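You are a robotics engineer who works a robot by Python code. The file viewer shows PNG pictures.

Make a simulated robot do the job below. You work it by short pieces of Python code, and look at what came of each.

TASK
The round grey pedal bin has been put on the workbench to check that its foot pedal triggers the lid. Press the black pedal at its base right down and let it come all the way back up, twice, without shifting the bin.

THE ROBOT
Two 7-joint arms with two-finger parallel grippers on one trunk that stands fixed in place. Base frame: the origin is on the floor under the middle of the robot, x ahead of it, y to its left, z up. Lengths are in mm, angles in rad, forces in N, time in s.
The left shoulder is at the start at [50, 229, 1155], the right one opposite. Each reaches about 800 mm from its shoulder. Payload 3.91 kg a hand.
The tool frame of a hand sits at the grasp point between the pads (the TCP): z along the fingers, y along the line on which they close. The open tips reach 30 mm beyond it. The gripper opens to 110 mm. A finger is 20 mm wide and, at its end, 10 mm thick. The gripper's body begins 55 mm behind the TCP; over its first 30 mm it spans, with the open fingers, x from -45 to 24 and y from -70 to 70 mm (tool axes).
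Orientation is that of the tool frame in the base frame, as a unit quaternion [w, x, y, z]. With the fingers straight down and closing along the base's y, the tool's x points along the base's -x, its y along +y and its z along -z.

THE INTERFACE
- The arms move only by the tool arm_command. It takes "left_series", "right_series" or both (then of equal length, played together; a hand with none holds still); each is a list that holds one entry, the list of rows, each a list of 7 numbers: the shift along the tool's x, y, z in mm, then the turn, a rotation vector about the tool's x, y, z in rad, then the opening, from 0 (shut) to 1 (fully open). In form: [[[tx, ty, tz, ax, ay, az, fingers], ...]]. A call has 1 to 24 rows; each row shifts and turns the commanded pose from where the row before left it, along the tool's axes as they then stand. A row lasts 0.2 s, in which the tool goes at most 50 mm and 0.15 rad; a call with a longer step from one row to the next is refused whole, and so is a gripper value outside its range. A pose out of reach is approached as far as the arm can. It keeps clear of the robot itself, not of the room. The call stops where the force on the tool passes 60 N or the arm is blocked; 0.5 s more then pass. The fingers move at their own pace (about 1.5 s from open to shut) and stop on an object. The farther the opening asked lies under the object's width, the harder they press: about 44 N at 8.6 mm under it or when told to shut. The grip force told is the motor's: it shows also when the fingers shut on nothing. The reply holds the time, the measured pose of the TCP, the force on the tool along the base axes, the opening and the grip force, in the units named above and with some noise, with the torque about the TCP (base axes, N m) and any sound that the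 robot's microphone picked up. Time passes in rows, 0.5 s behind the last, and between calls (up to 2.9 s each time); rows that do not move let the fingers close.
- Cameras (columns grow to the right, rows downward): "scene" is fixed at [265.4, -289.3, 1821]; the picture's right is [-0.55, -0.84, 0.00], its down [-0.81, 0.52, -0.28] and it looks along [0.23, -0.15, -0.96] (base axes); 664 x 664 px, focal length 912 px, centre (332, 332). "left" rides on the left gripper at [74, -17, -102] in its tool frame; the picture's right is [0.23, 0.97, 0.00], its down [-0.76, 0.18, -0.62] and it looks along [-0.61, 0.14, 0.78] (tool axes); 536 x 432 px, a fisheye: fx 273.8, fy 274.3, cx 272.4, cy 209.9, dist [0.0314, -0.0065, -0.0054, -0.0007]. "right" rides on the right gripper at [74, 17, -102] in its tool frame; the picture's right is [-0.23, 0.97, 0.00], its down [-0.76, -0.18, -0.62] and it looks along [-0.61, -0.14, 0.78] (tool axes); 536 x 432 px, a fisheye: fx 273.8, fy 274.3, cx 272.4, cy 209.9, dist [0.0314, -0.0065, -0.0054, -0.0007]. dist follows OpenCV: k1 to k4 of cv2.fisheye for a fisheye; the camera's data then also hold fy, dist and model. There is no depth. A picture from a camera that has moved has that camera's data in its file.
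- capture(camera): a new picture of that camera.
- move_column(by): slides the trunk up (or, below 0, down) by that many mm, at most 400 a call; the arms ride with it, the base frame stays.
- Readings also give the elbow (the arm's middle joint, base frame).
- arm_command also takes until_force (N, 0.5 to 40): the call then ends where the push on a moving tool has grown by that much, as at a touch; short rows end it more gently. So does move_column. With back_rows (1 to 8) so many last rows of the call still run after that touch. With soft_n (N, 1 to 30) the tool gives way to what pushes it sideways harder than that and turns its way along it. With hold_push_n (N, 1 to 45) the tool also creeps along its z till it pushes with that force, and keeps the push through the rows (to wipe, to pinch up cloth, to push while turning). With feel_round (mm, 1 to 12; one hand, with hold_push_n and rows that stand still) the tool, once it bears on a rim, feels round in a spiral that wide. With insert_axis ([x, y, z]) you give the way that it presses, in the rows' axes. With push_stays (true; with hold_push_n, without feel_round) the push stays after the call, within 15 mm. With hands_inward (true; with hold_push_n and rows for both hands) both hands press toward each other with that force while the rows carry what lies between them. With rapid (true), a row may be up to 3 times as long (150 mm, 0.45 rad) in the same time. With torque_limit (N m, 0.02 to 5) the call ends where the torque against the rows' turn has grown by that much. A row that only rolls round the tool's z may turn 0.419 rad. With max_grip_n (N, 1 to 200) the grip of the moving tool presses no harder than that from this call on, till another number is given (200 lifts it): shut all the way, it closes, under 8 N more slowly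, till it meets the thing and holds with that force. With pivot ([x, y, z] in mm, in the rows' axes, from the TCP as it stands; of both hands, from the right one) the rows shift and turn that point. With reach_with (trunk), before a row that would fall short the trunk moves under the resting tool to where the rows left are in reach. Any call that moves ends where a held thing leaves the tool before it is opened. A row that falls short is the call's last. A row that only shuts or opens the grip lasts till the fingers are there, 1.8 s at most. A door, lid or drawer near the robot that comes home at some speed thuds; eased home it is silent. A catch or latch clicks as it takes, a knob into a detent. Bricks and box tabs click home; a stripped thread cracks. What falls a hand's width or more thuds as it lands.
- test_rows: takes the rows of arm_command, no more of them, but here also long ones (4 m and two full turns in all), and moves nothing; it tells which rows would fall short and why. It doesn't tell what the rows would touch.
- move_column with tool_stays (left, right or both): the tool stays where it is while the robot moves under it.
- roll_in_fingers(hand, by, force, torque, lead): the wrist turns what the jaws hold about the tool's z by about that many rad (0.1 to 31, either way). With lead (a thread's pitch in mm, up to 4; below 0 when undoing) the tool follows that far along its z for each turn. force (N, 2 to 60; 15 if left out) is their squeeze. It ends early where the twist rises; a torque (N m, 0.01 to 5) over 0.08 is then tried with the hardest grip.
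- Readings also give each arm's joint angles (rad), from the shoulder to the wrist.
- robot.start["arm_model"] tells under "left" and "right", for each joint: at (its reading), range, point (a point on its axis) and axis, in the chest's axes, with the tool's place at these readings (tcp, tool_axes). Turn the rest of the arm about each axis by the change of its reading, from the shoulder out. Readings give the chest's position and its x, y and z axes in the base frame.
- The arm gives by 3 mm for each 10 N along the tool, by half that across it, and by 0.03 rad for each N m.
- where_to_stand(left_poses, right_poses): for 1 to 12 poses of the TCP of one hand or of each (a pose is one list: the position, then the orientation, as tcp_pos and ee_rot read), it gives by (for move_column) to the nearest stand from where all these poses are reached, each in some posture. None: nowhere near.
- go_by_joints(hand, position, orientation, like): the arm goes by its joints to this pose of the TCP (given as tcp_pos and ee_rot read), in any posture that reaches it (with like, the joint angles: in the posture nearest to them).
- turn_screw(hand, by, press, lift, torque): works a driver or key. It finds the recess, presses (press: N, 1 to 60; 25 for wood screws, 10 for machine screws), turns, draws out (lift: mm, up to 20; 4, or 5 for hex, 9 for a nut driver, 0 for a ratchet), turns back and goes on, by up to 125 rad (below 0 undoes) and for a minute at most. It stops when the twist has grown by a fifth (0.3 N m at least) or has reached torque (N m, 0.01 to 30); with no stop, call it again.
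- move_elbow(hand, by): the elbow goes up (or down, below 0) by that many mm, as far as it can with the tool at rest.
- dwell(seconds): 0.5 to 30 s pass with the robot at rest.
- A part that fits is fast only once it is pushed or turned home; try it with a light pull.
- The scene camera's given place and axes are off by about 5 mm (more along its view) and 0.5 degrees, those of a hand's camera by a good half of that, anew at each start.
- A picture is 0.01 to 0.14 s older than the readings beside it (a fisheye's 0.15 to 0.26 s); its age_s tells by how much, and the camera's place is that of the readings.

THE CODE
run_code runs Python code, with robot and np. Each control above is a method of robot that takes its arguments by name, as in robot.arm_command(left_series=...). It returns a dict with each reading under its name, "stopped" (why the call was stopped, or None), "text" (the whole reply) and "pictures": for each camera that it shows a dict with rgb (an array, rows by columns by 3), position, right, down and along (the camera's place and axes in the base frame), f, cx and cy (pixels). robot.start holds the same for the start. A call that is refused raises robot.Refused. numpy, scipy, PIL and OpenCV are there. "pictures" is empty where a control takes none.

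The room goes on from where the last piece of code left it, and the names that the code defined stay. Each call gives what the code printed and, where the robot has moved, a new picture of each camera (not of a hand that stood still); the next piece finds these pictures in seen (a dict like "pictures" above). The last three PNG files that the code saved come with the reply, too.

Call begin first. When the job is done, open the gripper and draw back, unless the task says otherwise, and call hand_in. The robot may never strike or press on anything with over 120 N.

Request:
begin()

```text
The code runs in /workdir/runs/start0.
clock: 0.0
left_tcp_pos: [413.6, -47.8, 1218.0]
left_ee_rot: [0.0, -0.001, 1.0, 0.001]
left_ft_force: [-0.2, -0.3, -0.2]
left_moment: [0.02, 0.0, 0.02]
left_gripper_width: 110.4
left_finger_force: 0.1
left_joint angles: [2.136, 0.042, -1.506, 1.223, -1.054, 1.827, -1.873]
left_elbow: [309.1, 223.3, 1322.0]
right_tcp_pos: [246.7, -334.3, 1195.0]
right_ee_rot: [-0.001, 0.0, 1.0, 0.0]
right_ft_force: [-0.5, -0.3, -0.1]
right_moment: [-0.01, 0.01, 0.01]
right_gripper_width: 109.9
right_finger_force: 0.0
right_joint angles: [0.356, 1.988, 0.332, 2.171, -0.815, 1.862, -2.431]
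right_elbow: [18.4, -509.7, 1284.2]
trunk travel left (down, up): [-375.0, 128.0]
chest position: [-0.8, 0.7, 1155.8]
chest axes: [[1.0, 0.0, 0.0], [0.0, 1.0, 0.0], [0.0, 0.0, 1.0]]
at 0 s; pictures: scene, right, left
```

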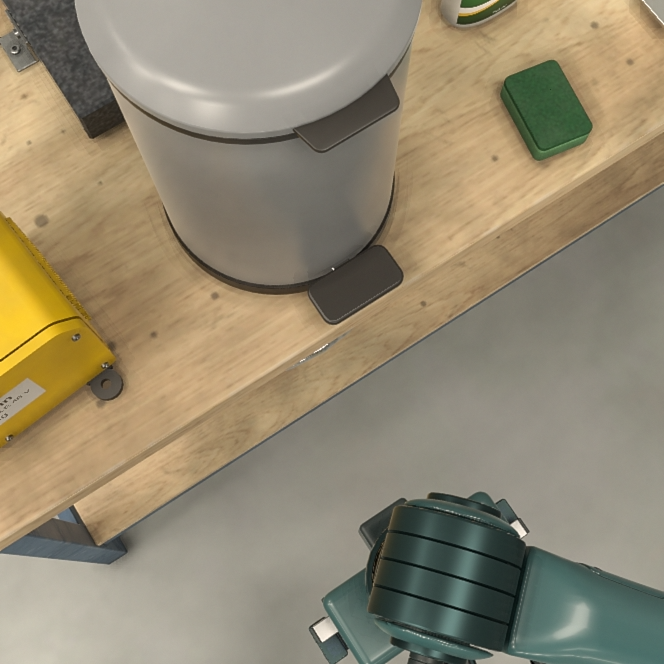

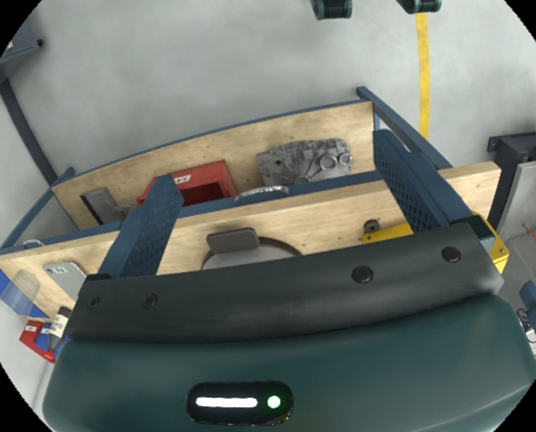

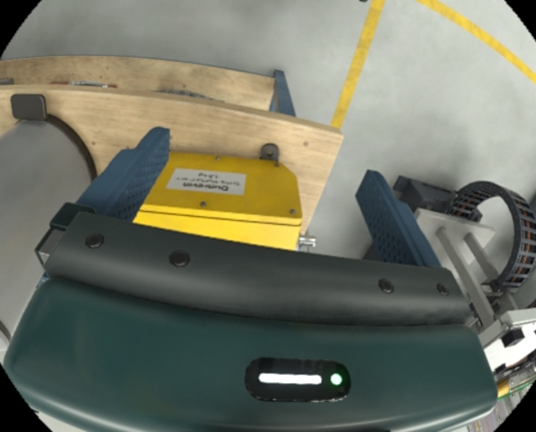

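```python
import json
from PIL import Image
s=robot.start
for k,v in s.items():
    if k not in('pictures',): print(k, v)
for c,p in s['pictures'].items():
    print(c,{k:(v if k!='rgb' else v.shape) for k,v in p.items()})
def crop(p,box,scale,name):
    im=Image.fromarray(np.asarray(p['rgb']).astype(np.uint8)).crop(box)
    im=im.resize((im.width*scale,im.height*scale),Image.BICUBIC); im.save(name)
crop(s['pictures']['scene'],(270,210,430,370),6,'a.png')
crop(s['pictures']['right'],(180,170,320,290),7,'b.png')
crop(s['pictures']['left'],(0,60,120,200),7,'c.png')
```

```text
stopped None
text clock: 0.0
left_tcp_pos: [413.6, -47.8, 1218.0]
left_ee_rot: [0.0, -0.001, 1.0, 0.001]
left_ft_force: [-0.2, -0.3, -0.2]
left_moment: [0.02, 0.0, 0.02]
left_gripper_width: 110.4
left_finger_force: 0.1
left_joint angles: [2.136, 0.042, -1.506, 1.223, -1.054, 1.827, -1.873]
left_elbow: [309.1, 223.3, 1322.0]
right_tcp_pos: [246.7, -334.3, 1195.0]
right_ee_rot: [-0.001, 0.0, 1.0, 0.0]
right_ft_force: [-0.5, -0.3, -0.1]
right_moment: [-0.01, 0.01, 0.01]
right_gripper_width: 109.9
right_finger_force: 0.0
right_joint angles: [0.356, 1.988, 0.332, 2.171, -0.815, 1.862, -2.431]
right_elbow: [18.4, -509.7, 1284.2]
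trunk travel left (down, up): [-375.0, 128.0]
chest position: [-0.8, 0.7, 1155.8]
chest axes: [[1.0, 0.0, 0.0], [0.0, 1.0, 0.0], [0.0, 0.0, 1.0]]
clock 0.0
left_tcp_pos [413.6, -47.8, 1218.0]
left_ee_rot [0.0, -0.001, 1.0, 0.001]
left_ft_force [-0.2, -0.3, -0.2]
left_moment [0.02, 0.0, 0.02]
left_gripper_width 110.4
left_finger_force 0.1
left_joint angles [2.136, 0.042, -1.506, 1.223, -1.054, 1.827, -1.873]
left_elbow [309.1, 223.3, 1322.0]
right_tcp_pos [246.7, -334.3, 1195.0]
right_ee_rot [-0.001, 0.0, 1.0, 0.0]
right_ft_force [-0.5, -0.3, -0.1]
right_moment [-0.01, 0.01, 0.01]
right_gripper_width 109.9
right_finger_force 0.0
right_joint angles [0.356, 1.988, 0.332, 2.171, -0.815, 1.862, -2.431]
right_elbow [18.4, -509.7, 1284.2]
trunk travel left (down, up) [-375.0, 128.0]
chest position [-0.8, 0.7, 1155.8]
chest axes [[1.0, 0.0, 0.0], [0.0, 1.0, 0.0], [0.0, 0.0, 1.0]]
arm_model {'left': {'at': [2.13716, 0.04171, -1.50692, 1.2226, -1.05366, 1.82806, -1.87309], 'range': [[-1.15192, 2.96706], [-0.40143, 2.56563], [-2.56563, 2.56563], [0.03491, 2.51327], [-2.86234, 2.86234], [-2.00713, 2.00713], [-3.00197, 3.00197]], 'point': [[50.0, 164.6, 0.0], [50.0, 229.0, 0.0], [128.4, 232.9, 49.9], [311.4, 222.0, 167.7], [354.9, 141.0, 201.7], [413.8, -47.3, 253.6], [413.8, -47.3, 198.6]], 'axis': [[0.0, -1.0, 0.0], [-0.5365, 0.0, 0.8439], [-0.8431, -0.0418, -0.5361], [0.5377, -0.0638, -0.8407], [-0.2885, 0.923, -0.2546], [0.9545, 0.2983, -0.0002], [0.0002, 0.0001, 1.0]], 'slides': [False, False, False, False, False, False, False], 'tcp': [413.8, -47.3, 63.6], 'tool_axes': [[-1.0, -0.0006, 0.0002], [-0.0006, 1.0, -0.0001], [-0.0002, -0.0001, -1.0]]}, 'right': {'at': [0.3557, 1.98863, 0.33179, 2.17049, -0.81455, 1.86209, -2.43159], 'range': [[-1.15192, 2.96706], [-0.40143, 2.56563],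 [-2.56563, 2.56563], [0.03491, 2.51327], [-2.86234, 2.86234], [-2.00713, 2.00713], [-3.00197, 3.00197]], 'point': [[50.0, -164.6, 0.0], [50.0, -229.0, 0.0], [36.9, -314.0, 35.4], [21.9, -509.7, 130.1], [98.0, -463.3, 170.8], [246.1, -335.8, 229.5], [246.1, -335.8, 174.5]], 'axis': [[0.0, -1.0, 0.0], [-0.9374, 0.0, -0.3482], [-0.1413, -0.914, 0.3804], [-0.6062, 0.3837, 0.6967], [0.7259, 0.6249, 0.2874], [-0.6524, 0.7578, -0.0001], [0.0003, 0.0001, -1.0]], 'slides': [False, False, False, False, False, False, False], 'tcp': [246.2, -335.8, 39.5], 'tool_axes': [[-1.0, -0.0009, -0.0003], [-0.0009, 1.0, 0.0001], [0.0003, 0.0001, -1.0]]}}
scene {'position': array([ 265.4, -289.3, 1821. ]), 'right': array([-0.5454, -0.8382,  0.    ]), 'down': array([-0.8057,  0.5242, -0.2759]), 'along': array([ 0.2312, -0.1505, -0.9612]), 'f': 912.2, 'cx': 332.0, 'cy': 332.0, 'age_s': 0.079, 'rgb': (664, 664, 3)}
right {'position': array([ 172.9, -317.5, 1297.8]), 'right': array([0.2285, 0.9735, 0.0012]), 'down': array([ 0.7608, -0.1792,  0.6238]), 'along': array([ 0.6074, -0.1417, -0.7816]), 'f': 273.8, 'cx': 272.4, 'cy': 209.9, 'fy': 274.3, 'dist': array([ 0.0314, -0.0065, -0.0054, -0.0007]), 'model': 'fisheye', 'age_s': 0.187, 'rgb': (432, 536, 3)}
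left {'position': array([ 339.2,  -64.7, 1321.2]), 'right': array([-0.2279,  0.9737,  0.0012]), 'down': array([0.761 , 0.1773, 0.624 ]), 'along': array([ 0.6075,  0.1431, -0.7814]), 'f': 273.8, 'cx': 272.4, 'cy': 209.9, 'fy': 274.3, 'dist': array([ 0.0314, -0.0065, -0.0054, -0.0007]), 'model': 'fisheye', 'age_s': 0.222, 'rgb': (432, 536, 3)}
at 0 s; pictures: a.png, b.png, c.png
```

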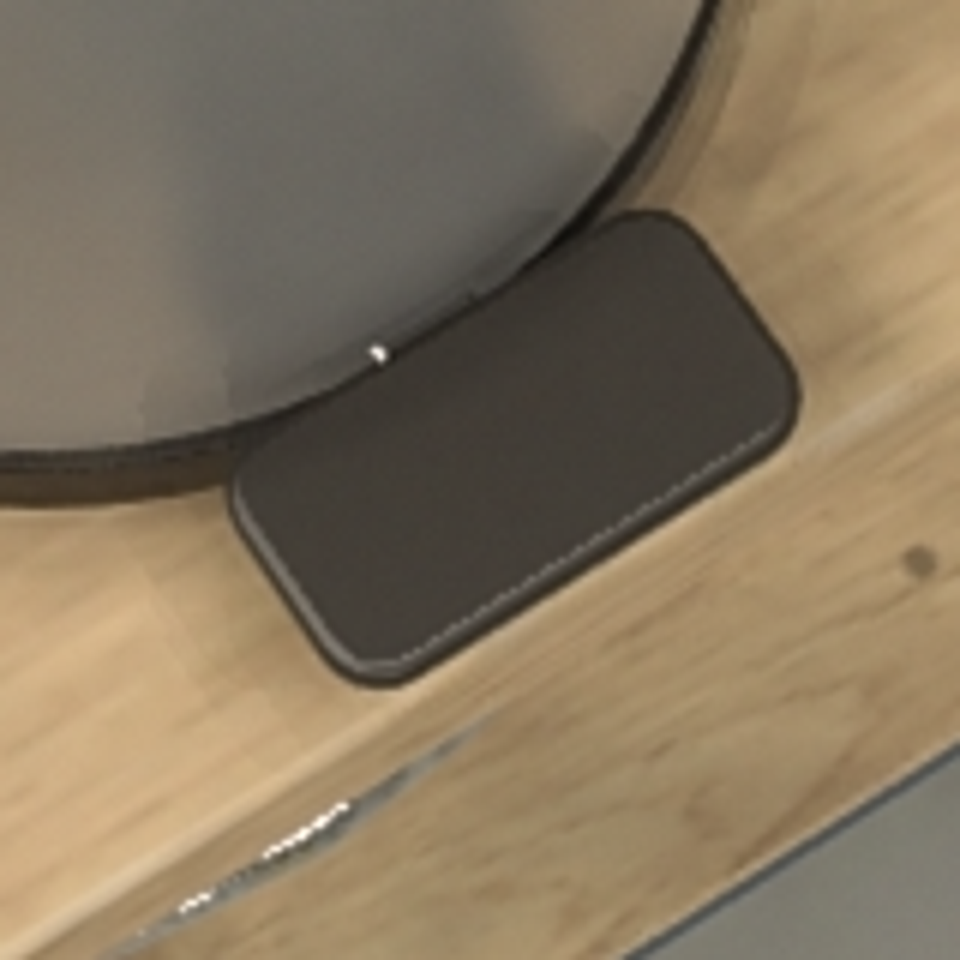

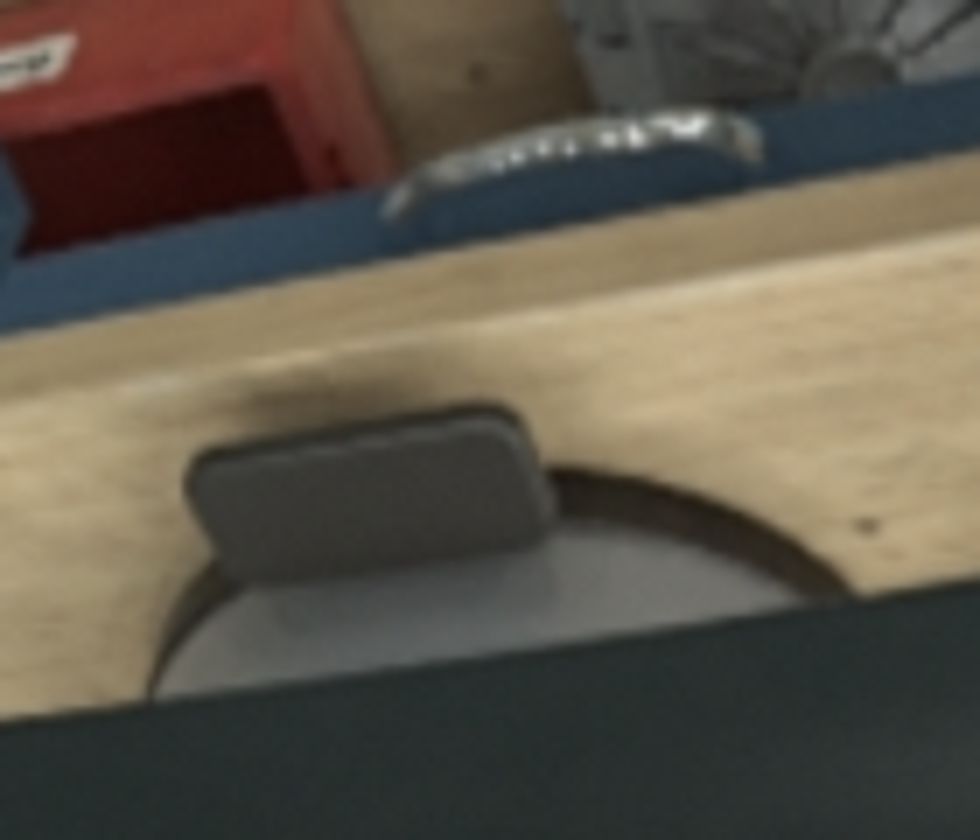

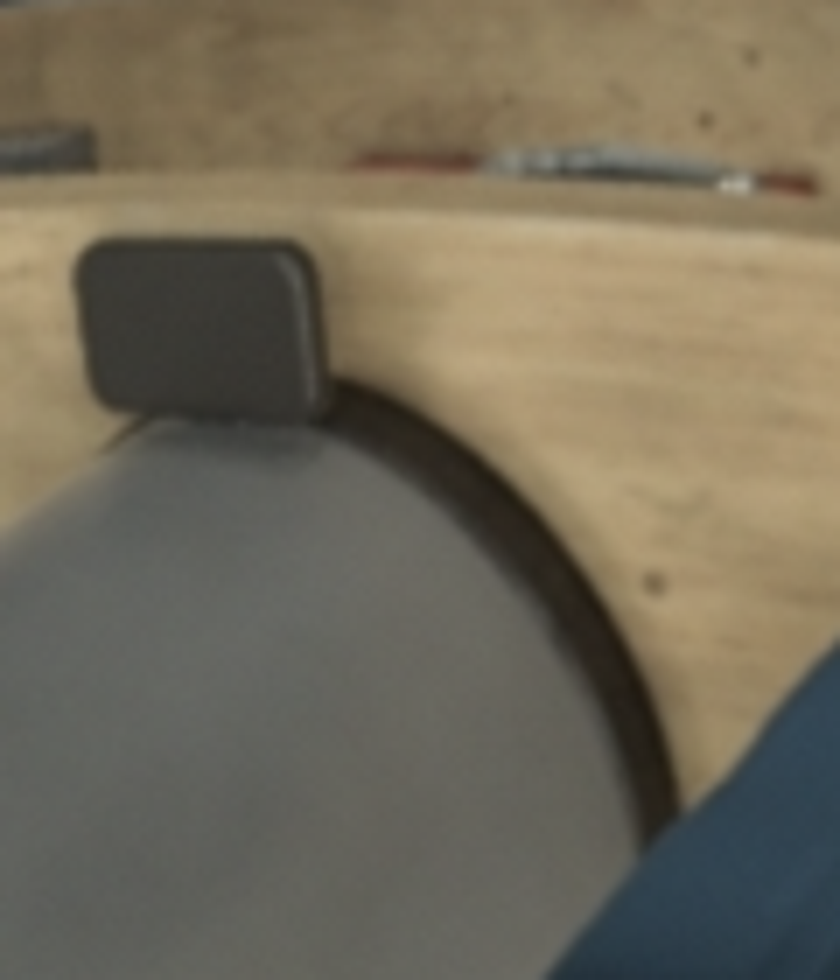

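```python
import cv2
from scipy.spatial.transform import Rotation as Rot
def ray(p,u,v):
    if p.get('model')=='fisheye':
        K=np.array([[p['f'],0,p['cx']],[0,p['fy'],p['cy']],[0,0,1.]])
        x,y=cv2.fisheye.undistortPoints(np.array([[[u,v]]],float),K,np.array(p['dist'],float))[0,0]
    else:
        x=(u-p['cx'])/p['f'];y=(v-p['cy'])/p['f']
    d=x*np.array(p['right'])+y*np.array(p['down'])+np.array(p['along'])
    return np.array(p['position'],float),d/np.linalg.norm(d)
def tri(*rs):
    A=np.zeros((3,3));b=np.zeros(3)
    for o,d in rs:
        M=np.eye(3)-np.outer(d,d);A+=M;b+=M@o
    X=np.linalg.solve(A,b)
    return X,[round(float(np.linalg.norm(np.cross(X-o,d))),1) for o,d in rs]
def onz(r,z):
    o,d=r;return o+d*(z-o[2])/d[2]
def proj(p,X):
    d=np.array(X,float)-p['position'];c=np.array([d@p['right'],d@p['down'],d@p['along']])
    if p.get('model')=='fisheye':
        r=np.hypot(c[0],c[1]);th=np.arctan2(r,c[2]);k=p['dist']
        td=th*(1+k[0]*th**2+k[1]*th**4+k[2]*th**6+k[3]*th**8)
        return np.array([p['cx']+p['f']*td*c[0]/r,p['cy']+p['fy']*td*c[1]/r])
    return np.array([p['cx']+p['f']*c[0]/c[2],p['cy']+p['f']*c[1]/c[2]])
np.set_printoptions(precision=1,suppress=True)
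P0=s['pictures'];S,Rr,L=P0['scene'],P0['right'],P0['left']
def sc(x,y):return ray(S,270+x/6-.5,210+y/6-.5)
def rc(x,y):return ray(Rr,180+x/7-.5,170+y/7-.5)
def lc(x,y):return ray(L,0+x/7-.5,60+y/7-.5)
print('front left',tri(sc(365,675),rc(508,420),lc(298,255)))
print('front right',tri(sc(797,410),rc(192,468),lc(82,255)))
print('back left',tri(sc(235,480),rc(548,528),lc(322,410)))
print('back right',tri(sc(655,212),rc(235,578),lc(100,402)))
print('knot',tri(ray(S,214.5,296),rc(866,525),lc(654,582)))
```

```text
front left (array([ 483.7, -429.3,  943.6]), [2.8, 2.6, 2.2])
front right (array([ 483.8, -516.7,  942.9]), [2.3, 3.3, 2.1])
back left (array([ 526. , -430.2,  940.9]), [2.2, 2.2, 1.7])
back right (array([ 526.3, -518.6,  943.1]), [2.3, 1.9, 1.8])
knot (array([ 584.4, -349.8,  904.1]), [2.4, 2.4, 2.1])
at 0 s; pictures: none, as the robot has not moved
```

```python
pts=np.array([onz(ray(S,u,v),903)[:2] for u,v in [(164,208),(178,243),(200,268),(230,286),(262,294),(300,292),(388,222),(395,185)]])
A=np.c_[2*pts,np.ones(len(pts))];sol=np.linalg.lstsq(A,(pts**2).sum(1),rcond=None)[0]
print('base circle',sol[:2],np.sqrt(sol[2]+sol[0]**2+sol[1]**2))
for z in (1150,1200,1250,1300):
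    pts=np.array([onz(ray(S,u,v),z)[:2] for u,v in [(77,10),(92,60),(130,103),(190,131),(250,139),(292,132),(395,68),(415,30),(421,0)]])
    A=np.c_[2*pts,np.ones(len(pts))];so=np.linalg.lstsq(A,(pts**2).sum(1),rcond=None)[0]
    print(z,so[:2],np.sqrt(so[2]+so[0]**2+so[1]**2),'tab',onz(ray(S,320,151),z),onz(ray(S,399,105),z))
print('bench edge',[onz(ray(S,u,v),903) for u,v in [(100,482),(280,363),(500,225)]])
def Rq(q):return Rot.from_quat([q[1],q[2],q[3],q[0]])
def qR(R):
    q=R.as_quat();return [float(q[3]),float(q[0]),float(q[1]),float(q[2])]
def tilt(a):
    z=np.array([np.sin(a),0,-np.cos(a)]);y=np.array([0,1.,0]);x=np.cross(y,z)
    return Rot.from_matrix(np.c_[x,y,z])
def rows_to(p0,R0,p1,R1,g,step=35,astep=0.1,n=None):
    p0=np.array(p0,float);p1=np.array(p1,float)
    rv=(R0.inv()*R1).as_rotvec()
    if n is None:n=int(max(1,np.ceil(np.linalg.norm(p1-p0)/step),np.ceil(np.linalg.norm(rv)/astep)))
    out=[];R=R0
    for i in range(n):
        out.append([float(x) for x in [*R.inv().apply((p1-p0)/n),*(rv/n),g]]);R=R*Rot.from_rotvec(rv/n)
    return out
RT=tilt(np.radians(30))
p0=s['right_tcp_pos'];R0=Rq(s['right_ee_rot'])
r1=rows_to(p0,R0,[400,-474,1060],RT,0)
r2=rows_to([400,-474,1060],RT,[490,-474,1000],RT,0)
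r3=rows_to([490,-474,1000],RT,[490,-474,935],RT,0)
print(len(r1+r2+r3))
print(robot.test_rows(right_series=[r1+r2+r3])['text'])
```

```text
base circle [ 659.7 -475.9] 127.65395914503246
1150 [ 727.9 -504.8] 149.02212162150056 tab [ 560.2 -469.5 1150. ] [ 559.8 -546.8 1150. ]
1200 [ 693.4 -488.8] 137.91764161990056 tab [ 538.2 -456.1 1200. ] [ 537.9 -527.6 1200. ]
1250 [ 659.  -472.7] 126.81316161829629 tab [ 516.3 -442.7 1250. ] [ 515.9 -508.4 1250. ]
1300 [ 624.5 -456.6] 115.70868161669296 tab [ 494.3 -429.2 1300. ] [ 494.  -489.2 1300. ]
bench edge [array([ 481.9, -153.5,  903. ]), array([ 487.6, -369.6,  903. ]), array([ 488. , -651.4,  903. ])]
14
every row is in reach
at 0 s; pictures: scene
```

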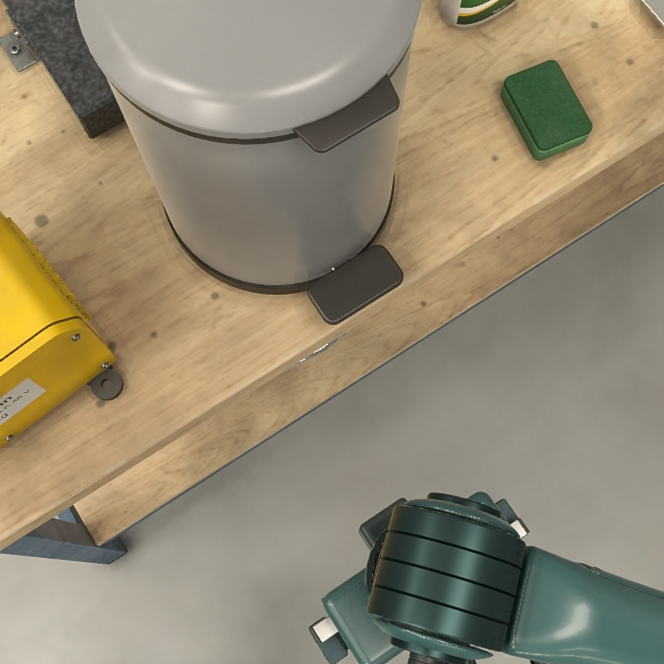

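```python
def brief(r):
    print('t',r['clock'],'stop',r['stopped'],'p',r['right_tcp_pos'],'q',r['right_ee_rot'],'F',r['right_ft_force'],'M',r['right_moment'],'w',r['right_gripper_width'])
r=robot.arm_command(right_series=[r1+[[0,0,0,0,0,0,0]]*2],max_grip_n=20)
print(r['text'])
```

```text
clock: 2.5
left_tcp_pos: [413.5, -47.8, 1218.0]
left_ee_rot: [0.0, -0.001, 1.0, 0.001]
left_ft_force: [0.3, 0.6, 0.1]
left_mean force: [0.35, 0.39, -0.33]
left_moment: [0.01, 0.02, -0.02]
left_gripper_width: 110.4
left_finger_force: 0.1
left_joint angles: [2.14, 0.04, -1.506, 1.216, -1.052, 1.833, -1.874]
left_elbow: [309.9, 221.9, 1319.9]
right_tcp_pos: [397.6, -476.4, 1060.3]
right_ee_rot: [0.258, -0.002, 0.966, 0.001]
right_ft_force: [-0.1, -1.3, -0.6]
right_mean force: [0.51, 0.3, -0.2]
right_moment: [0.02, -0.02, -0.02]
right_gripper_width: 62.2
right_finger_force: 0.0
right_joint angles: [0.81, 1.848, -0.717, 2.009, -1.485, 1.084, -2.866]
right_elbow: [7.6, -529.6, 1214.2]
right joints allow a turn about the tool's z of: [6.283, 0.0]
trunk travel left (down, up): [-375.0, 128.0]
chest position: [-0.9, -0.9, 1154.3]
chest axes: [[1.0, 0.0, 0.0], [0.0, 1.0, 0.0], [0.0, 0.0, 1.0]]
at 3 s; pictures: scene, right
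```

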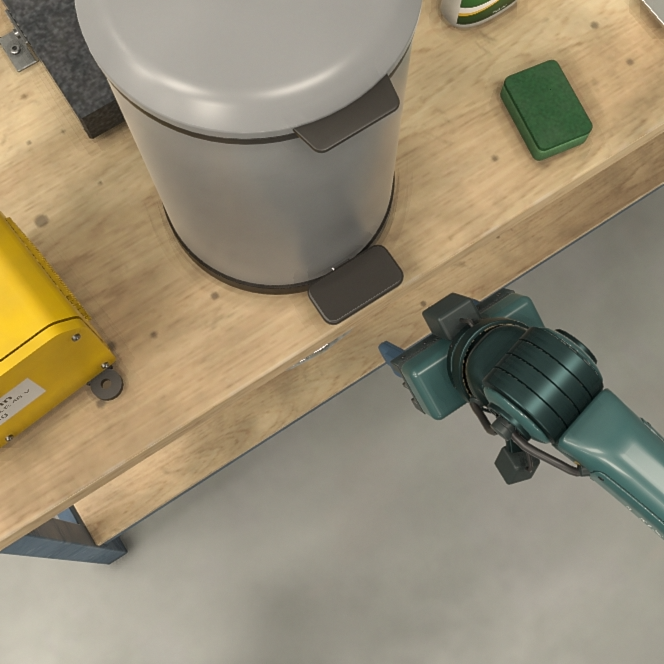

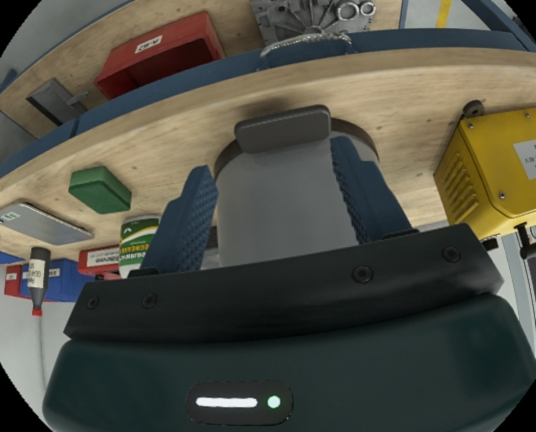

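```python
r=robot.arm_command(right_series=[[[0,0,0,0,0,0,0]]*6])
brief(r)
c=robot.capture(camera='right');R2=c['pictures']['right']
print({k:v for k,v in R2.items() if k!='rgb'})
crop(R2,(205,80,365,200),6,'a.png')
S2=robot.capture(camera='scene')['pictures']['scene']
crop(S2,(290,220,590,500),3,'b.png')
```

```text
t 5.9 stop None p [397.6, -476.5, 1060.2] q [0.258, 0.0, 0.966, 0.002] F [0.1, -0.4, -0.5] M [-0.01, 0.01, 0.0] w 0.2
{'position': array([ 283.9, -458.2, 1112.3]), 'right': array([0.2, 1. , 0.1]), 'down': array([ 0.4, -0.2,  0.9]), 'along': array([ 0.9, -0.1, -0.4]), 'f': 273.8, 'cx': 272.4, 'cy': 209.9, 'fy': 274.3, 'dist': array([ 0., -0., -0., -0.]), 'model': 'fisheye', 'age_s': 0.167}
at 6 s; pictures: scene, right, a.png, b.png
```

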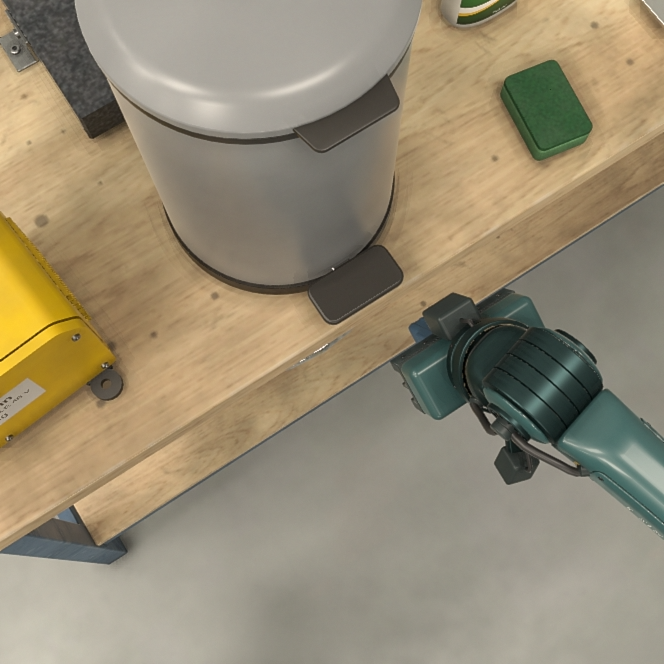

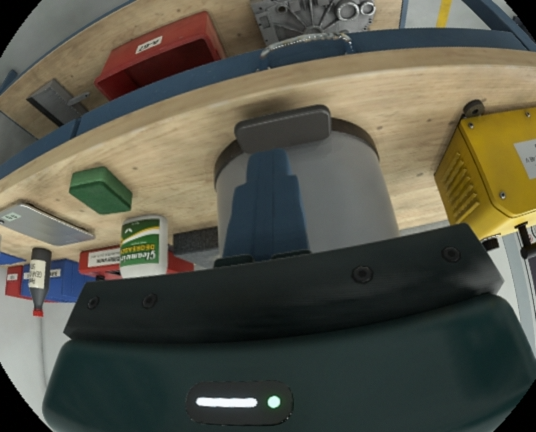

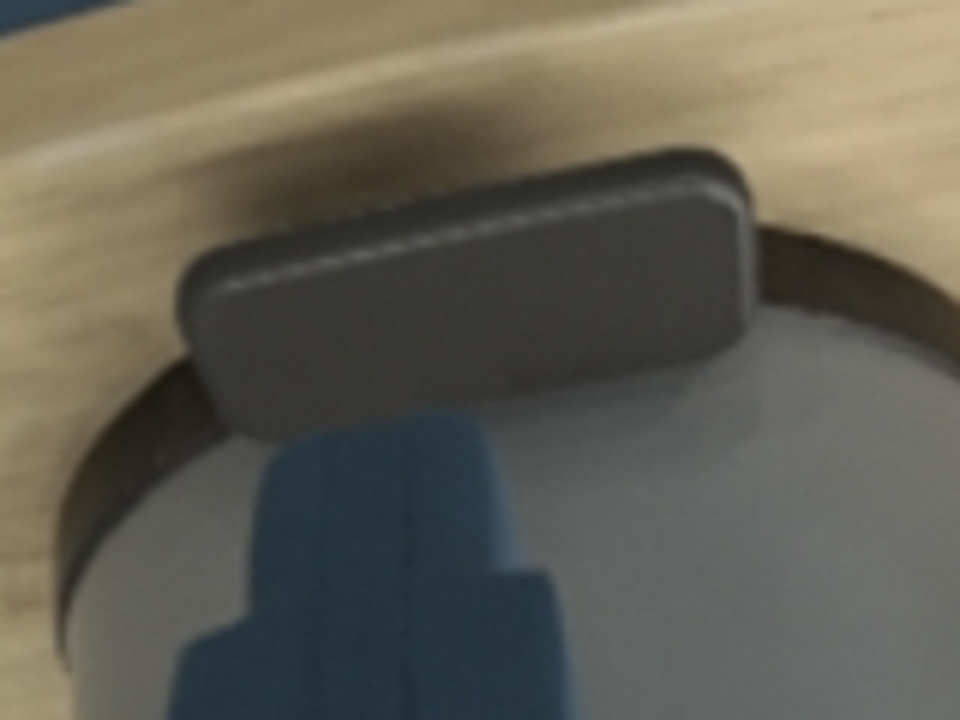

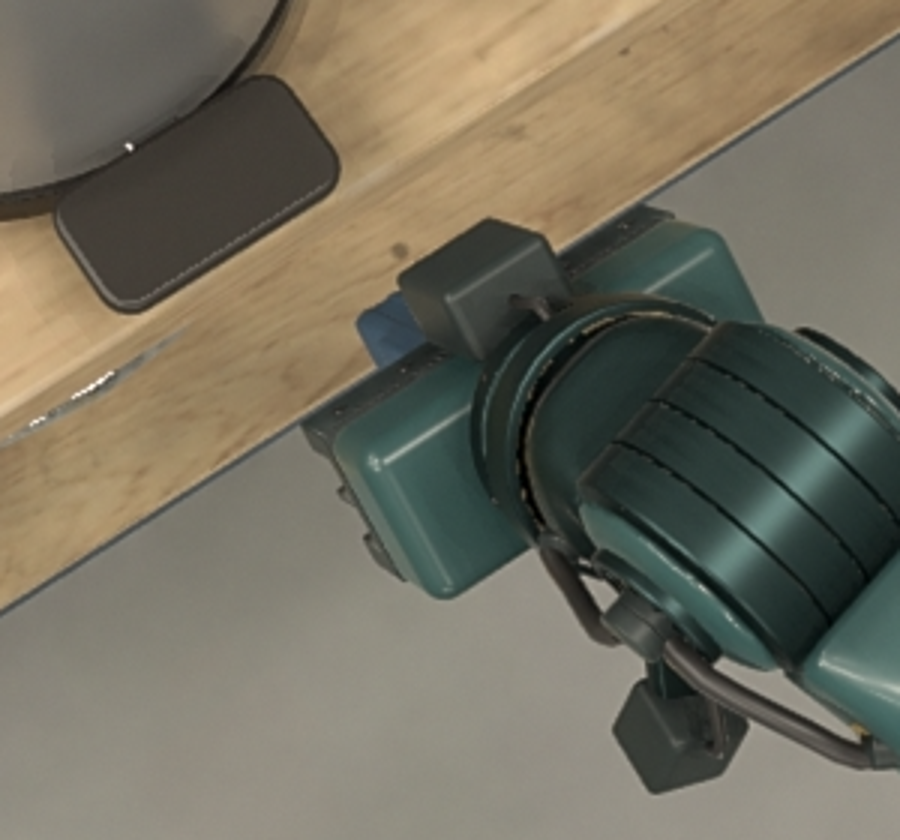

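```python
def rc2(x,y):return ray(R2,205+x/6-.5,80+y/6-.5)
print('front left',tri(sc(368,665),rc2(722,183)))
print('front right',tri(sc(790,405),rc2(198,300)))
print('back left',tri(sc(240,480),rc2(742,335)))
print('back right',tri(sc(655,215),rc2(242,435)))
tp=np.array(r['right_tcp_pos']);Rt=Rq(r['right_ee_rot'])
def ony(rr,y):
    o,d=rr;return o+d*(y-o[1])/d[1]
for name,(x,y) in dict(boxfront=(445,246),boxback=(495,265),tip=(380,310)).items():
    rr=ray(S2,290+x/3-.5,220+y/3-.5)
    for z in (1030,1080,1130,1160):
        X=onz(rr,z);print(name,X,Rt.inv().apply(X-tp))
for z in (25,30,35):
    print(z,(proj(R2,tp+Rt.apply([10,0,z]))+.5-[205,80])*6,(proj(R2,tp+Rt.apply([0,0,z]))+.5-[205,80])*6)
print('bench edge',[onz(rc2(x,y),903) for x,y in [(50,155),(300,85),(600,20)]])
```

```text
front left (array([ 487. , -429.9,  939.5]), [3.3, 3.3])
front right (array([ 488.1, -516. ,  938.6]), [2.7, 2.7])
back left (array([ 525.5, -428.6,  942.2]), [3.8, 3.8])
back right (array([ 530. , -518.5,  937.1]), [0.6, 0.6])
boxfront [ 427.3 -509.7 1030. ] [-10.7 -33.4  40.9]
boxfront [ 417.1 -495.8 1080. ] [-26.8 -19.2  -7.5]
boxfront [ 406.8 -481.9 1130. ] [-42.8  -5.1 -55.9]
boxfront [ 400.7 -473.5 1160. ] [-52.4   3.4 -85. ]
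boxback [ 414.1 -519.  1030. ] [  0.7 -42.6  34.2]
boxback [ 404.7 -504.4 1080. ] [-16.  -27.9 -13.7]
boxback [ 395.3 -489.9 1130. ] [-32.8 -13.2 -61.7]
boxback [ 389.6 -481.2 1160. ] [-42.9  -4.3 -90.5]
tip [ 421.4 -481.7 1030. ] [-5.5 -5.3 38. ]
tip [ 411.5 -469.5 1080. ] [-21.9   7.  -10.2]
tip [ 401.6 -457.4 1130. ] [-38.3  19.4 -58.4]
tip [ 395.7 -450.1 1160. ] [-48.1  26.8 -87.3]
25 [360.7 456.8] [387.6 553.9]
30 [362.1 431.2] [388.1 526.2]
35 [363.4 407. ] [388.7 500.1]
bench edge [array([ 480.8, -536.7,  903. ]), array([ 479.7, -491. ,  903. ]), array([ 479.7, -439.3,  903. ])]
at 6 s; pictures: none, as the robot has not moved
```

```python
def mv(d,n=None,step=30,still=0,**kw):
    d=np.array(d,float)
    if n is None:n=int(max(1,np.ceil(np.linalg.norm(d)/step)))
    row=[float(x) for x in RT.inv().apply(d/n)]+[0,0,0,0]
    rr=robot.arm_command(right_series=[[row]*n+[[0]*7]*still],**kw);brief(rr);return rr
r=mv(np.array([470,-473,1005])-r['right_tcp_pos'],step=20)
r=mv(np.array([493,-473,992])-r['right_tcp_pos'],step=8,still=3,until_force=5)
print(r['text'])
```

```text
t 7.4 stop None p [470.4, -472.8, 1003.5] q [0.257, 0.0, 0.966, 0.002] F [0.7, -0.6, -0.3] M [-0.02, 0.02, -0.02] w 0.2
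t 9.1 stop None p [494.5, -473.8, 992.9] q [0.258, 0.0, 0.966, 0.002] F [0.3, -0.2, -0.4] M [-0.02, -0.01, -0.02] w 0.2
clock: 9.1
left_tcp_pos: [413.6, -47.8, 1218.0]
left_ee_rot: [0.0, -0.001, 1.0, 0.001]
left_ft_force: [-0.9, 0.7, 0.4]
left_mean force: [-0.41, -0.1, -0.3]
left_moment: [0.03, -0.01, 0.0]
left_gripper_width: 110.4
left_finger_force: 0.0
left_joint angles: [2.14, 0.04, -1.506, 1.216, -1.052, 1.833, -1.874]
left_elbow: [307.6, 218.0, 1324.9]
right_tcp_pos: [494.5, -473.8, 992.9]
right_ee_rot: [0.258, 0.0, 0.966, 0.002]
right_ft_force: [0.3, -0.2, -0.4]
right_mean force: [0.06, -0.07, -0.02]
right_moment: [-0.02, -0.01, -0.02]
right_gripper_width: 0.2
right_finger_force: 25.9
right_joint angles: [0.773, 1.393, -0.654, 1.728, -1.817, 1.211, -2.861]
right_elbow: [107.2, -527.6, 1116.9]
right joints allow a turn about the tool's z of: [6.283, 0.0]
trunk travel left (down, up): [-375.0, 128.0]
chest position: [-0.8, -0.9, 1154.3]
chest axes: [[1.0, 0.0, -0.0001], [0.0, 1.0, 0.0], [0.0001, 0.0, 1.0]]
at 9 s; pictures: scene, right
```

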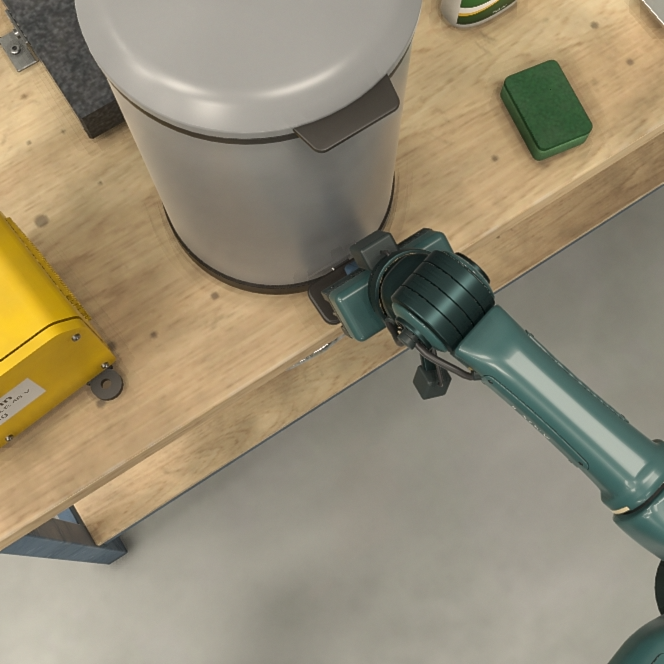

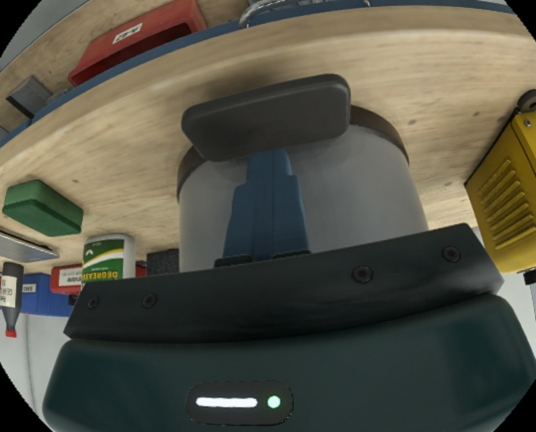

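```python
Rhover=seen['right'];Shover=seen['scene'];phover=np.array(r['right_tcp_pos'])
r=mv([-1.5,0,-30],n=15,until_force=2.5)
r=robot.dwell(seconds=0.5);brief(r);print(r.get('right_mean force'))
```

```text
t 11.9 stop stopped in row 12 (right hand): the force on the tool changed by as much as was asked; the commanded pose now lies on the row's line, as far along as the tool got p [494.4, -471.6, 975.4] q [0.258, 0.0, 0.966, 0.002] F [0.8, -0.5, 0.9] M [0.03, 0.02, 0.0] w 0.2
t 12.4 stop None p [494.4, -471.7, 975.4] q [0.258, 0.0, 0.966, 0.002] F [-0.5, -1.6, -0.3] M [-0.02, 0.03, -0.03] w 0.2
[0.33, 0.12, 0.39]
at 12 s; pictures: scene, right
```

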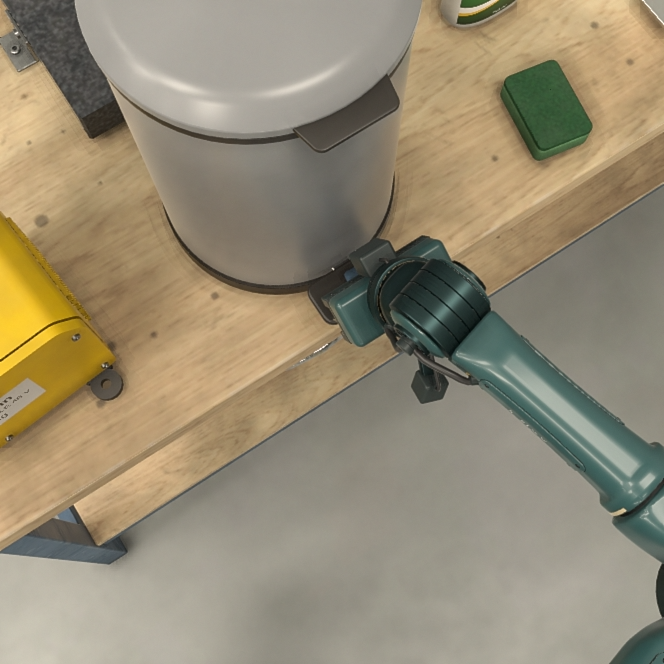

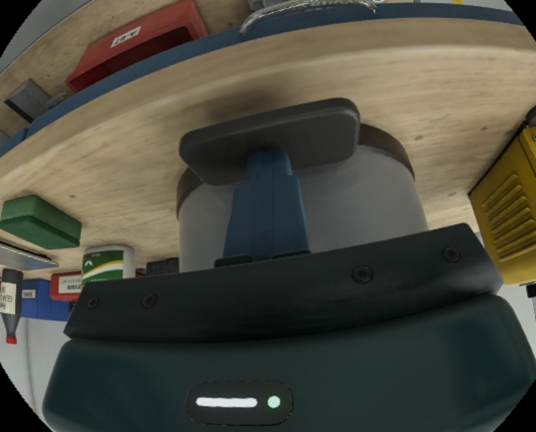

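```python
Rtouch=seen['right'];log=[]
for i in range(4):
    r=mv([0,0,-3],n=3,still=3,until_force=15)
    F=r.get('right_mean force',r['right_ft_force']);print('   mean',F,[l for l in r['text'].split('\n') if 'sound' in l.lower() or 'heard' in l.lower()])
    log.append((r['right_tcp_pos'],F))
    if r['stopped'] or F[2]>30 or np.hypot(F[0],F[1])>6:break
```

```text
t 13.8 stop None p [493.2, -471.4, 975.6] q [0.262, 0.0, 0.965, 0.001] F [0.6, 1.7, 3.8] M [0.01, -0.06, 0.0] w 0.2
   mean [0.5, 0.75, 4.43] []
t 15.2 stop None p [493.1, -471.4, 975.5] q [0.263, 0.0, 0.965, 0.001] F [-1.0, 0.3, 9.0] M [0.02, -0.02, -0.02] w 0.2
   mean [-0.9, 0.22, 8.9] []
t 16.6 stop None p [492.9, -471.3, 975.5] q [0.265, -0.001, 0.964, 0.0] F [-1.0, 0.8, 12.9] M [0.02, -0.04, 0.0] w 0.2
   mean [-1.53, 0.06, 13.35] []
t 18.1 stop None p [493.7, -472.2, 972.3] q [0.266, 0.0, 0.964, 0.001] F [-0.7, 2.2, 13.2] M [0.07, -0.06, -0.01] w 0.2
   mean [-0.19, 1.58, 14.27] []
at 18 s; pictures: scene, right
```

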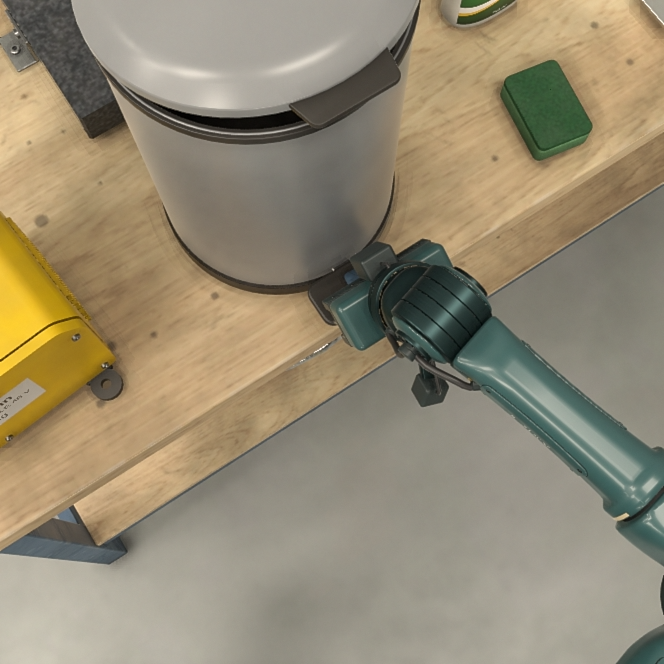

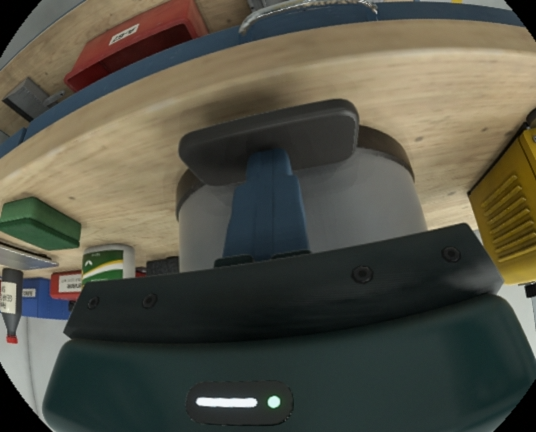

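```python
def press_steps(k,d=3,fmax=22):
    global r
    for i in range(k):
        r=mv([0,0,-d],n=3,still=3,until_force=10)
        F=r.get('right_mean force',r['right_ft_force']);print('   mean',F,[l for l in r['text'].split('\n') if 'sound' in l.lower() or 'heard' in l.lower()])
        log.append((r['right_tcp_pos'],F))
        if r['stopped'] or F[2]>fmax or np.hypot(F[0],F[1])>5:break
press_steps(4)
```

```text
t 19.4 stop None p [493.7, -471.9, 968.7] q [0.264, -0.001, 0.964, 0.001] F [-2.9, 0.4, 13.3] M [0.05, 0.06, 0.01] w 0.2
   mean [-2.99, 1.05, 13.96] []
t 20.9 stop None p [493.7, -472.3, 965.3] q [0.264, 0.0, 0.964, 0.0] F [-0.2, 0.0, 12.8] M [0.0, -0.04, 0.02] w 0.2
   mean [-0.99, 0.58, 12.95] []
t 22.2 stop None p [494.0, -470.8, 962.1] q [0.264, 0.0, 0.964, 0.0] F [-1.0, 0.2, 11.1] M [0.0, -0.05, 0.0] w 0.2
   mean [-1.44, -0.12, 12.21] []
t 23.6 stop None p [495.3, -471.8, 957.5] q [0.262, 0.0, 0.965, 0.001] F [-3.3, 1.2, 10.1] M [0.01, 0.03, -0.01] w 0.2
   mean [-2.95, 0.69, 10.86] ['heard: click']
at 24 s; pictures: scene, right
```

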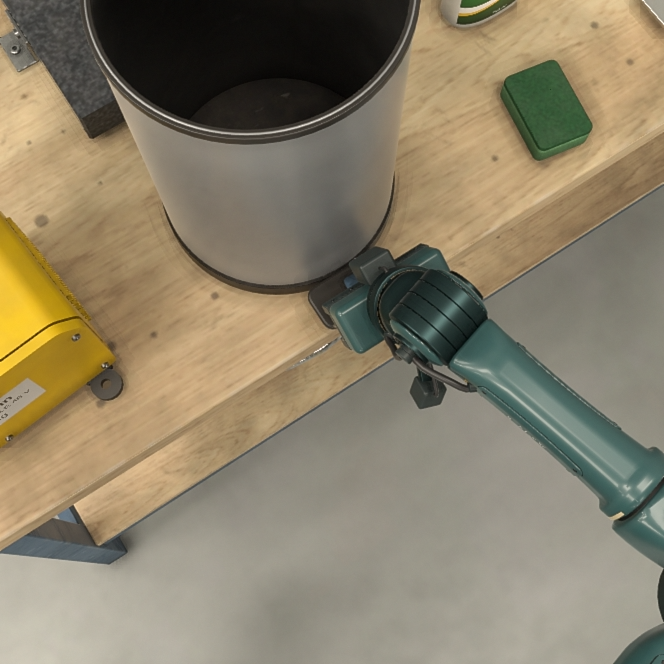

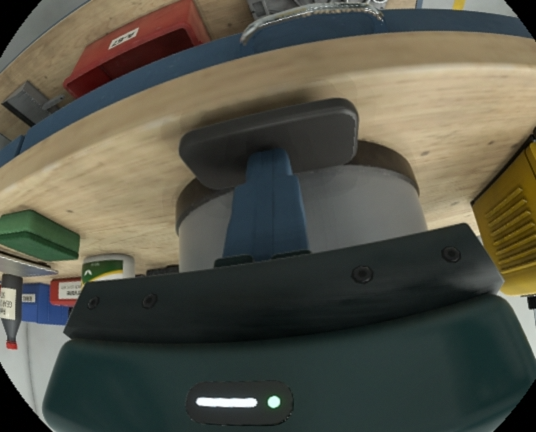

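```python
press_steps(6,d=2,fmax=17)
```

```text
t 25.1 stop None p [495.0, -472.3, 953.8] q [0.261, 0.0, 0.965, 0.001] F [-3.1, 0.8, 9.0] M [0.06, 0.06, 0.02] w 0.2
   mean [-3.01, 1.04, 9.95] []
t 26.4 stop None p [495.6, -472.9, 952.4] q [0.262, -0.001, 0.965, 0.0] F [-0.6, -0.1, 8.4] M [-0.01, -0.05, -0.01] w 0.2
   mean [-0.37, 0.21, 8.45] []
t 27.9 stop None p [495.0, -472.3, 947.8] q [0.261, -0.001, 0.965, 0.0] F [-0.2, 0.3, 7.3] M [0.0, -0.06, -0.03] w 0.2
   mean [-0.53, 0.12, 8.05] []
t 29.2 stop None p [494.7, -472.5, 947.7] q [0.261, -0.001, 0.965, 0.0] F [-0.9, 0.4, 5.8] M [0.0, -0.04, -0.01] w 0.2
   mean [-0.02, 0.05, 6.75] []
t 30.6 stop None p [494.5, -472.6, 947.1] q [0.262, -0.001, 0.965, 0.0] F [-0.6, -0.6, 8.7] M [0.0, 0.0, -0.02] w 0.2
   mean [-0.94, 0.14, 8.8] []
t 32.0 stop None p [494.4, -472.5, 947.0] q [0.264, -0.001, 0.965, 0.0] F [-1.4, -0.4, 12.5] M [-0.01, -0.04, -0.01] w 0.2
   mean [-1.78, -0.03, 11.85] []
at 32 s; pictures: scene, right
```

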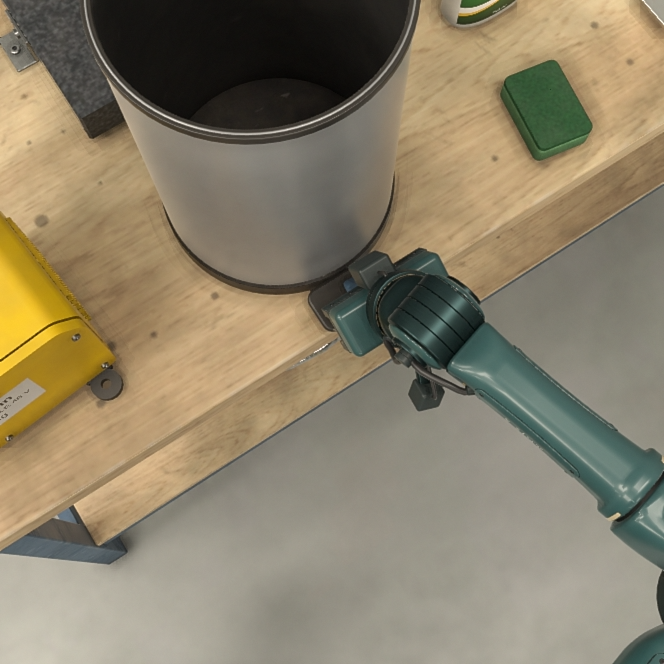

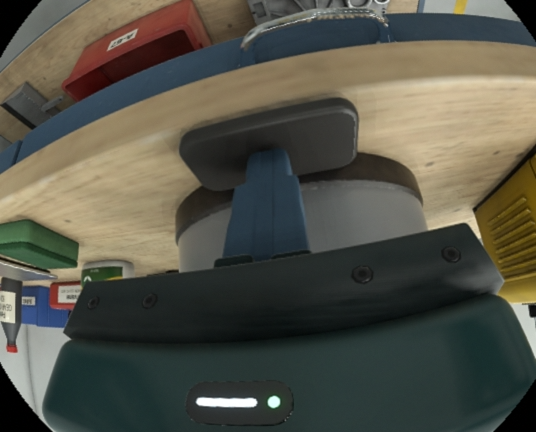

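```python
press_steps(3,d=2,fmax=17)
```

```text
t 33.5 stop None p [494.4, -472.5, 947.0] q [0.264, -0.001, 0.964, 0.0] F [-1.8, -0.6, 15.8] M [-0.04, -0.01, 0.0] w 0.2
   mean [-2.22, 0.12, 14.45] []
t 34.9 stop None p [494.3, -472.5, 946.9] q [0.266, -0.001, 0.964, -0.001] F [-2.5, 0.1, 17.4] M [0.0, -0.06, -0.02] w 0.2
   mean [-2.51, 0.13, 17.27] []
at 35 s; pictures: scene
```

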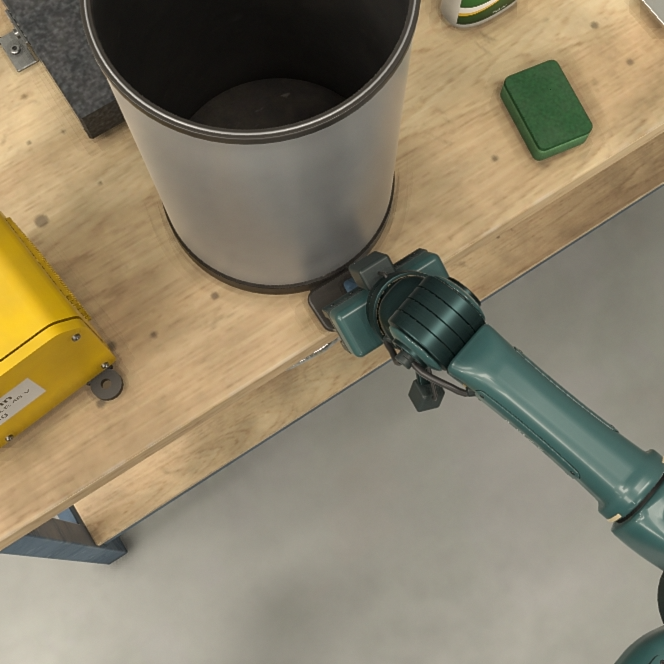

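```python
def heard(r):print('   ',r.get('right_mean force'),[l for l in r['text'].split('\n') if 'heard' in l.lower()])
r=mv([0,0,28],n=20);heard(r)
r=mv([0,0,16],n=16);heard(r)
r=mv([0,0,14],n=5,still=3);heard(r)
r=robot.dwell(seconds=2);brief(r);heard(r)
```

```text
t 39.3 stop None p [495.4, -472.9, 967.7] q [0.262, 0.0, 0.965, 0.0] F [-1.4, -0.3, 10.4] M [0.01, -0.04, -0.03] w 0.2
    None []
t 42.8 stop None p [495.4, -472.4, 979.0] q [0.258, 0.0, 0.966, 0.001] F [0.0, 0.3, 0.4] M [0.03, 0.03, 0.01] w 0.2
    None ['heard: thud']
t 44.5 stop None p [495.6, -471.7, 990.7] q [0.258, 0.0, 0.966, 0.001] F [0.3, 0.1, 0.2] M [0.05, 0.01, -0.01] w 0.2
    [-0.14, 0.09, 0.02] []
t 46.5 stop None p [495.6, -471.7, 990.6] q [0.258, 0.0, 0.966, 0.001] F [-0.1, -0.3, 0.4] M [0.01, 0.0, -0.01] w 0.2
    [-0.02, 0.0, -0.04] []
at 47 s; pictures: scene, right
```

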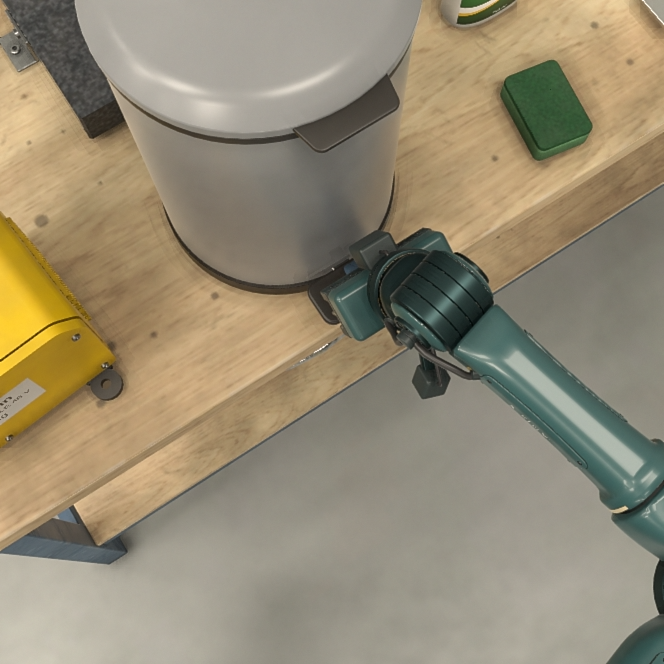

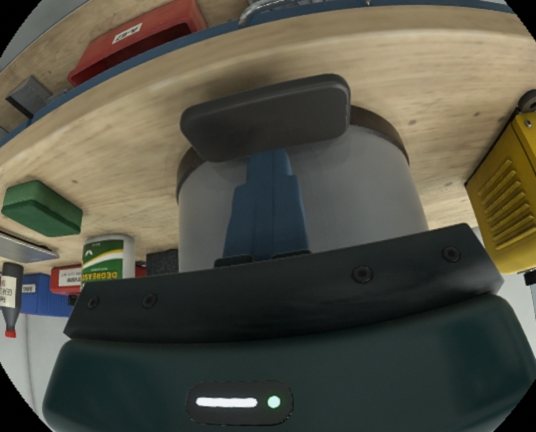

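```python
def shift(a,b,box):
    g=lambda p:cv2.cvtColor(np.asarray(p['rgb']).astype(np.uint8),cv2.COLOR_RGB2GRAY).astype(np.float32)[box[1]:box[3],box[0]:box[2]]
    A,B=g(a),g(b)
    W=np.eye(2,3,dtype=np.float32)
    cc,W=cv2.findTransformECC(A,B,W,cv2.MOTION_TRANSLATION,(3,100,1e-6),None,3)
    return round(cc,3),[round(float(x),2) for x in W[:,2]]
for n,b in dict(base=(155,195,290,305),tab=(280,60,415,165),pedal=(303,280,328,322),sponge=(490,50,600,170)).items():
    print(n,shift(S,seen['scene'],b))
```

```text
base (0.997, [0.03, 0.01])
tab (0.997, [0.05, 0.05])
pedal (0.969, [-0.19, -0.36])
sponge (0.985, [-0.13, 0.32])
at 47 s; pictures: none, as the robot has not moved
```

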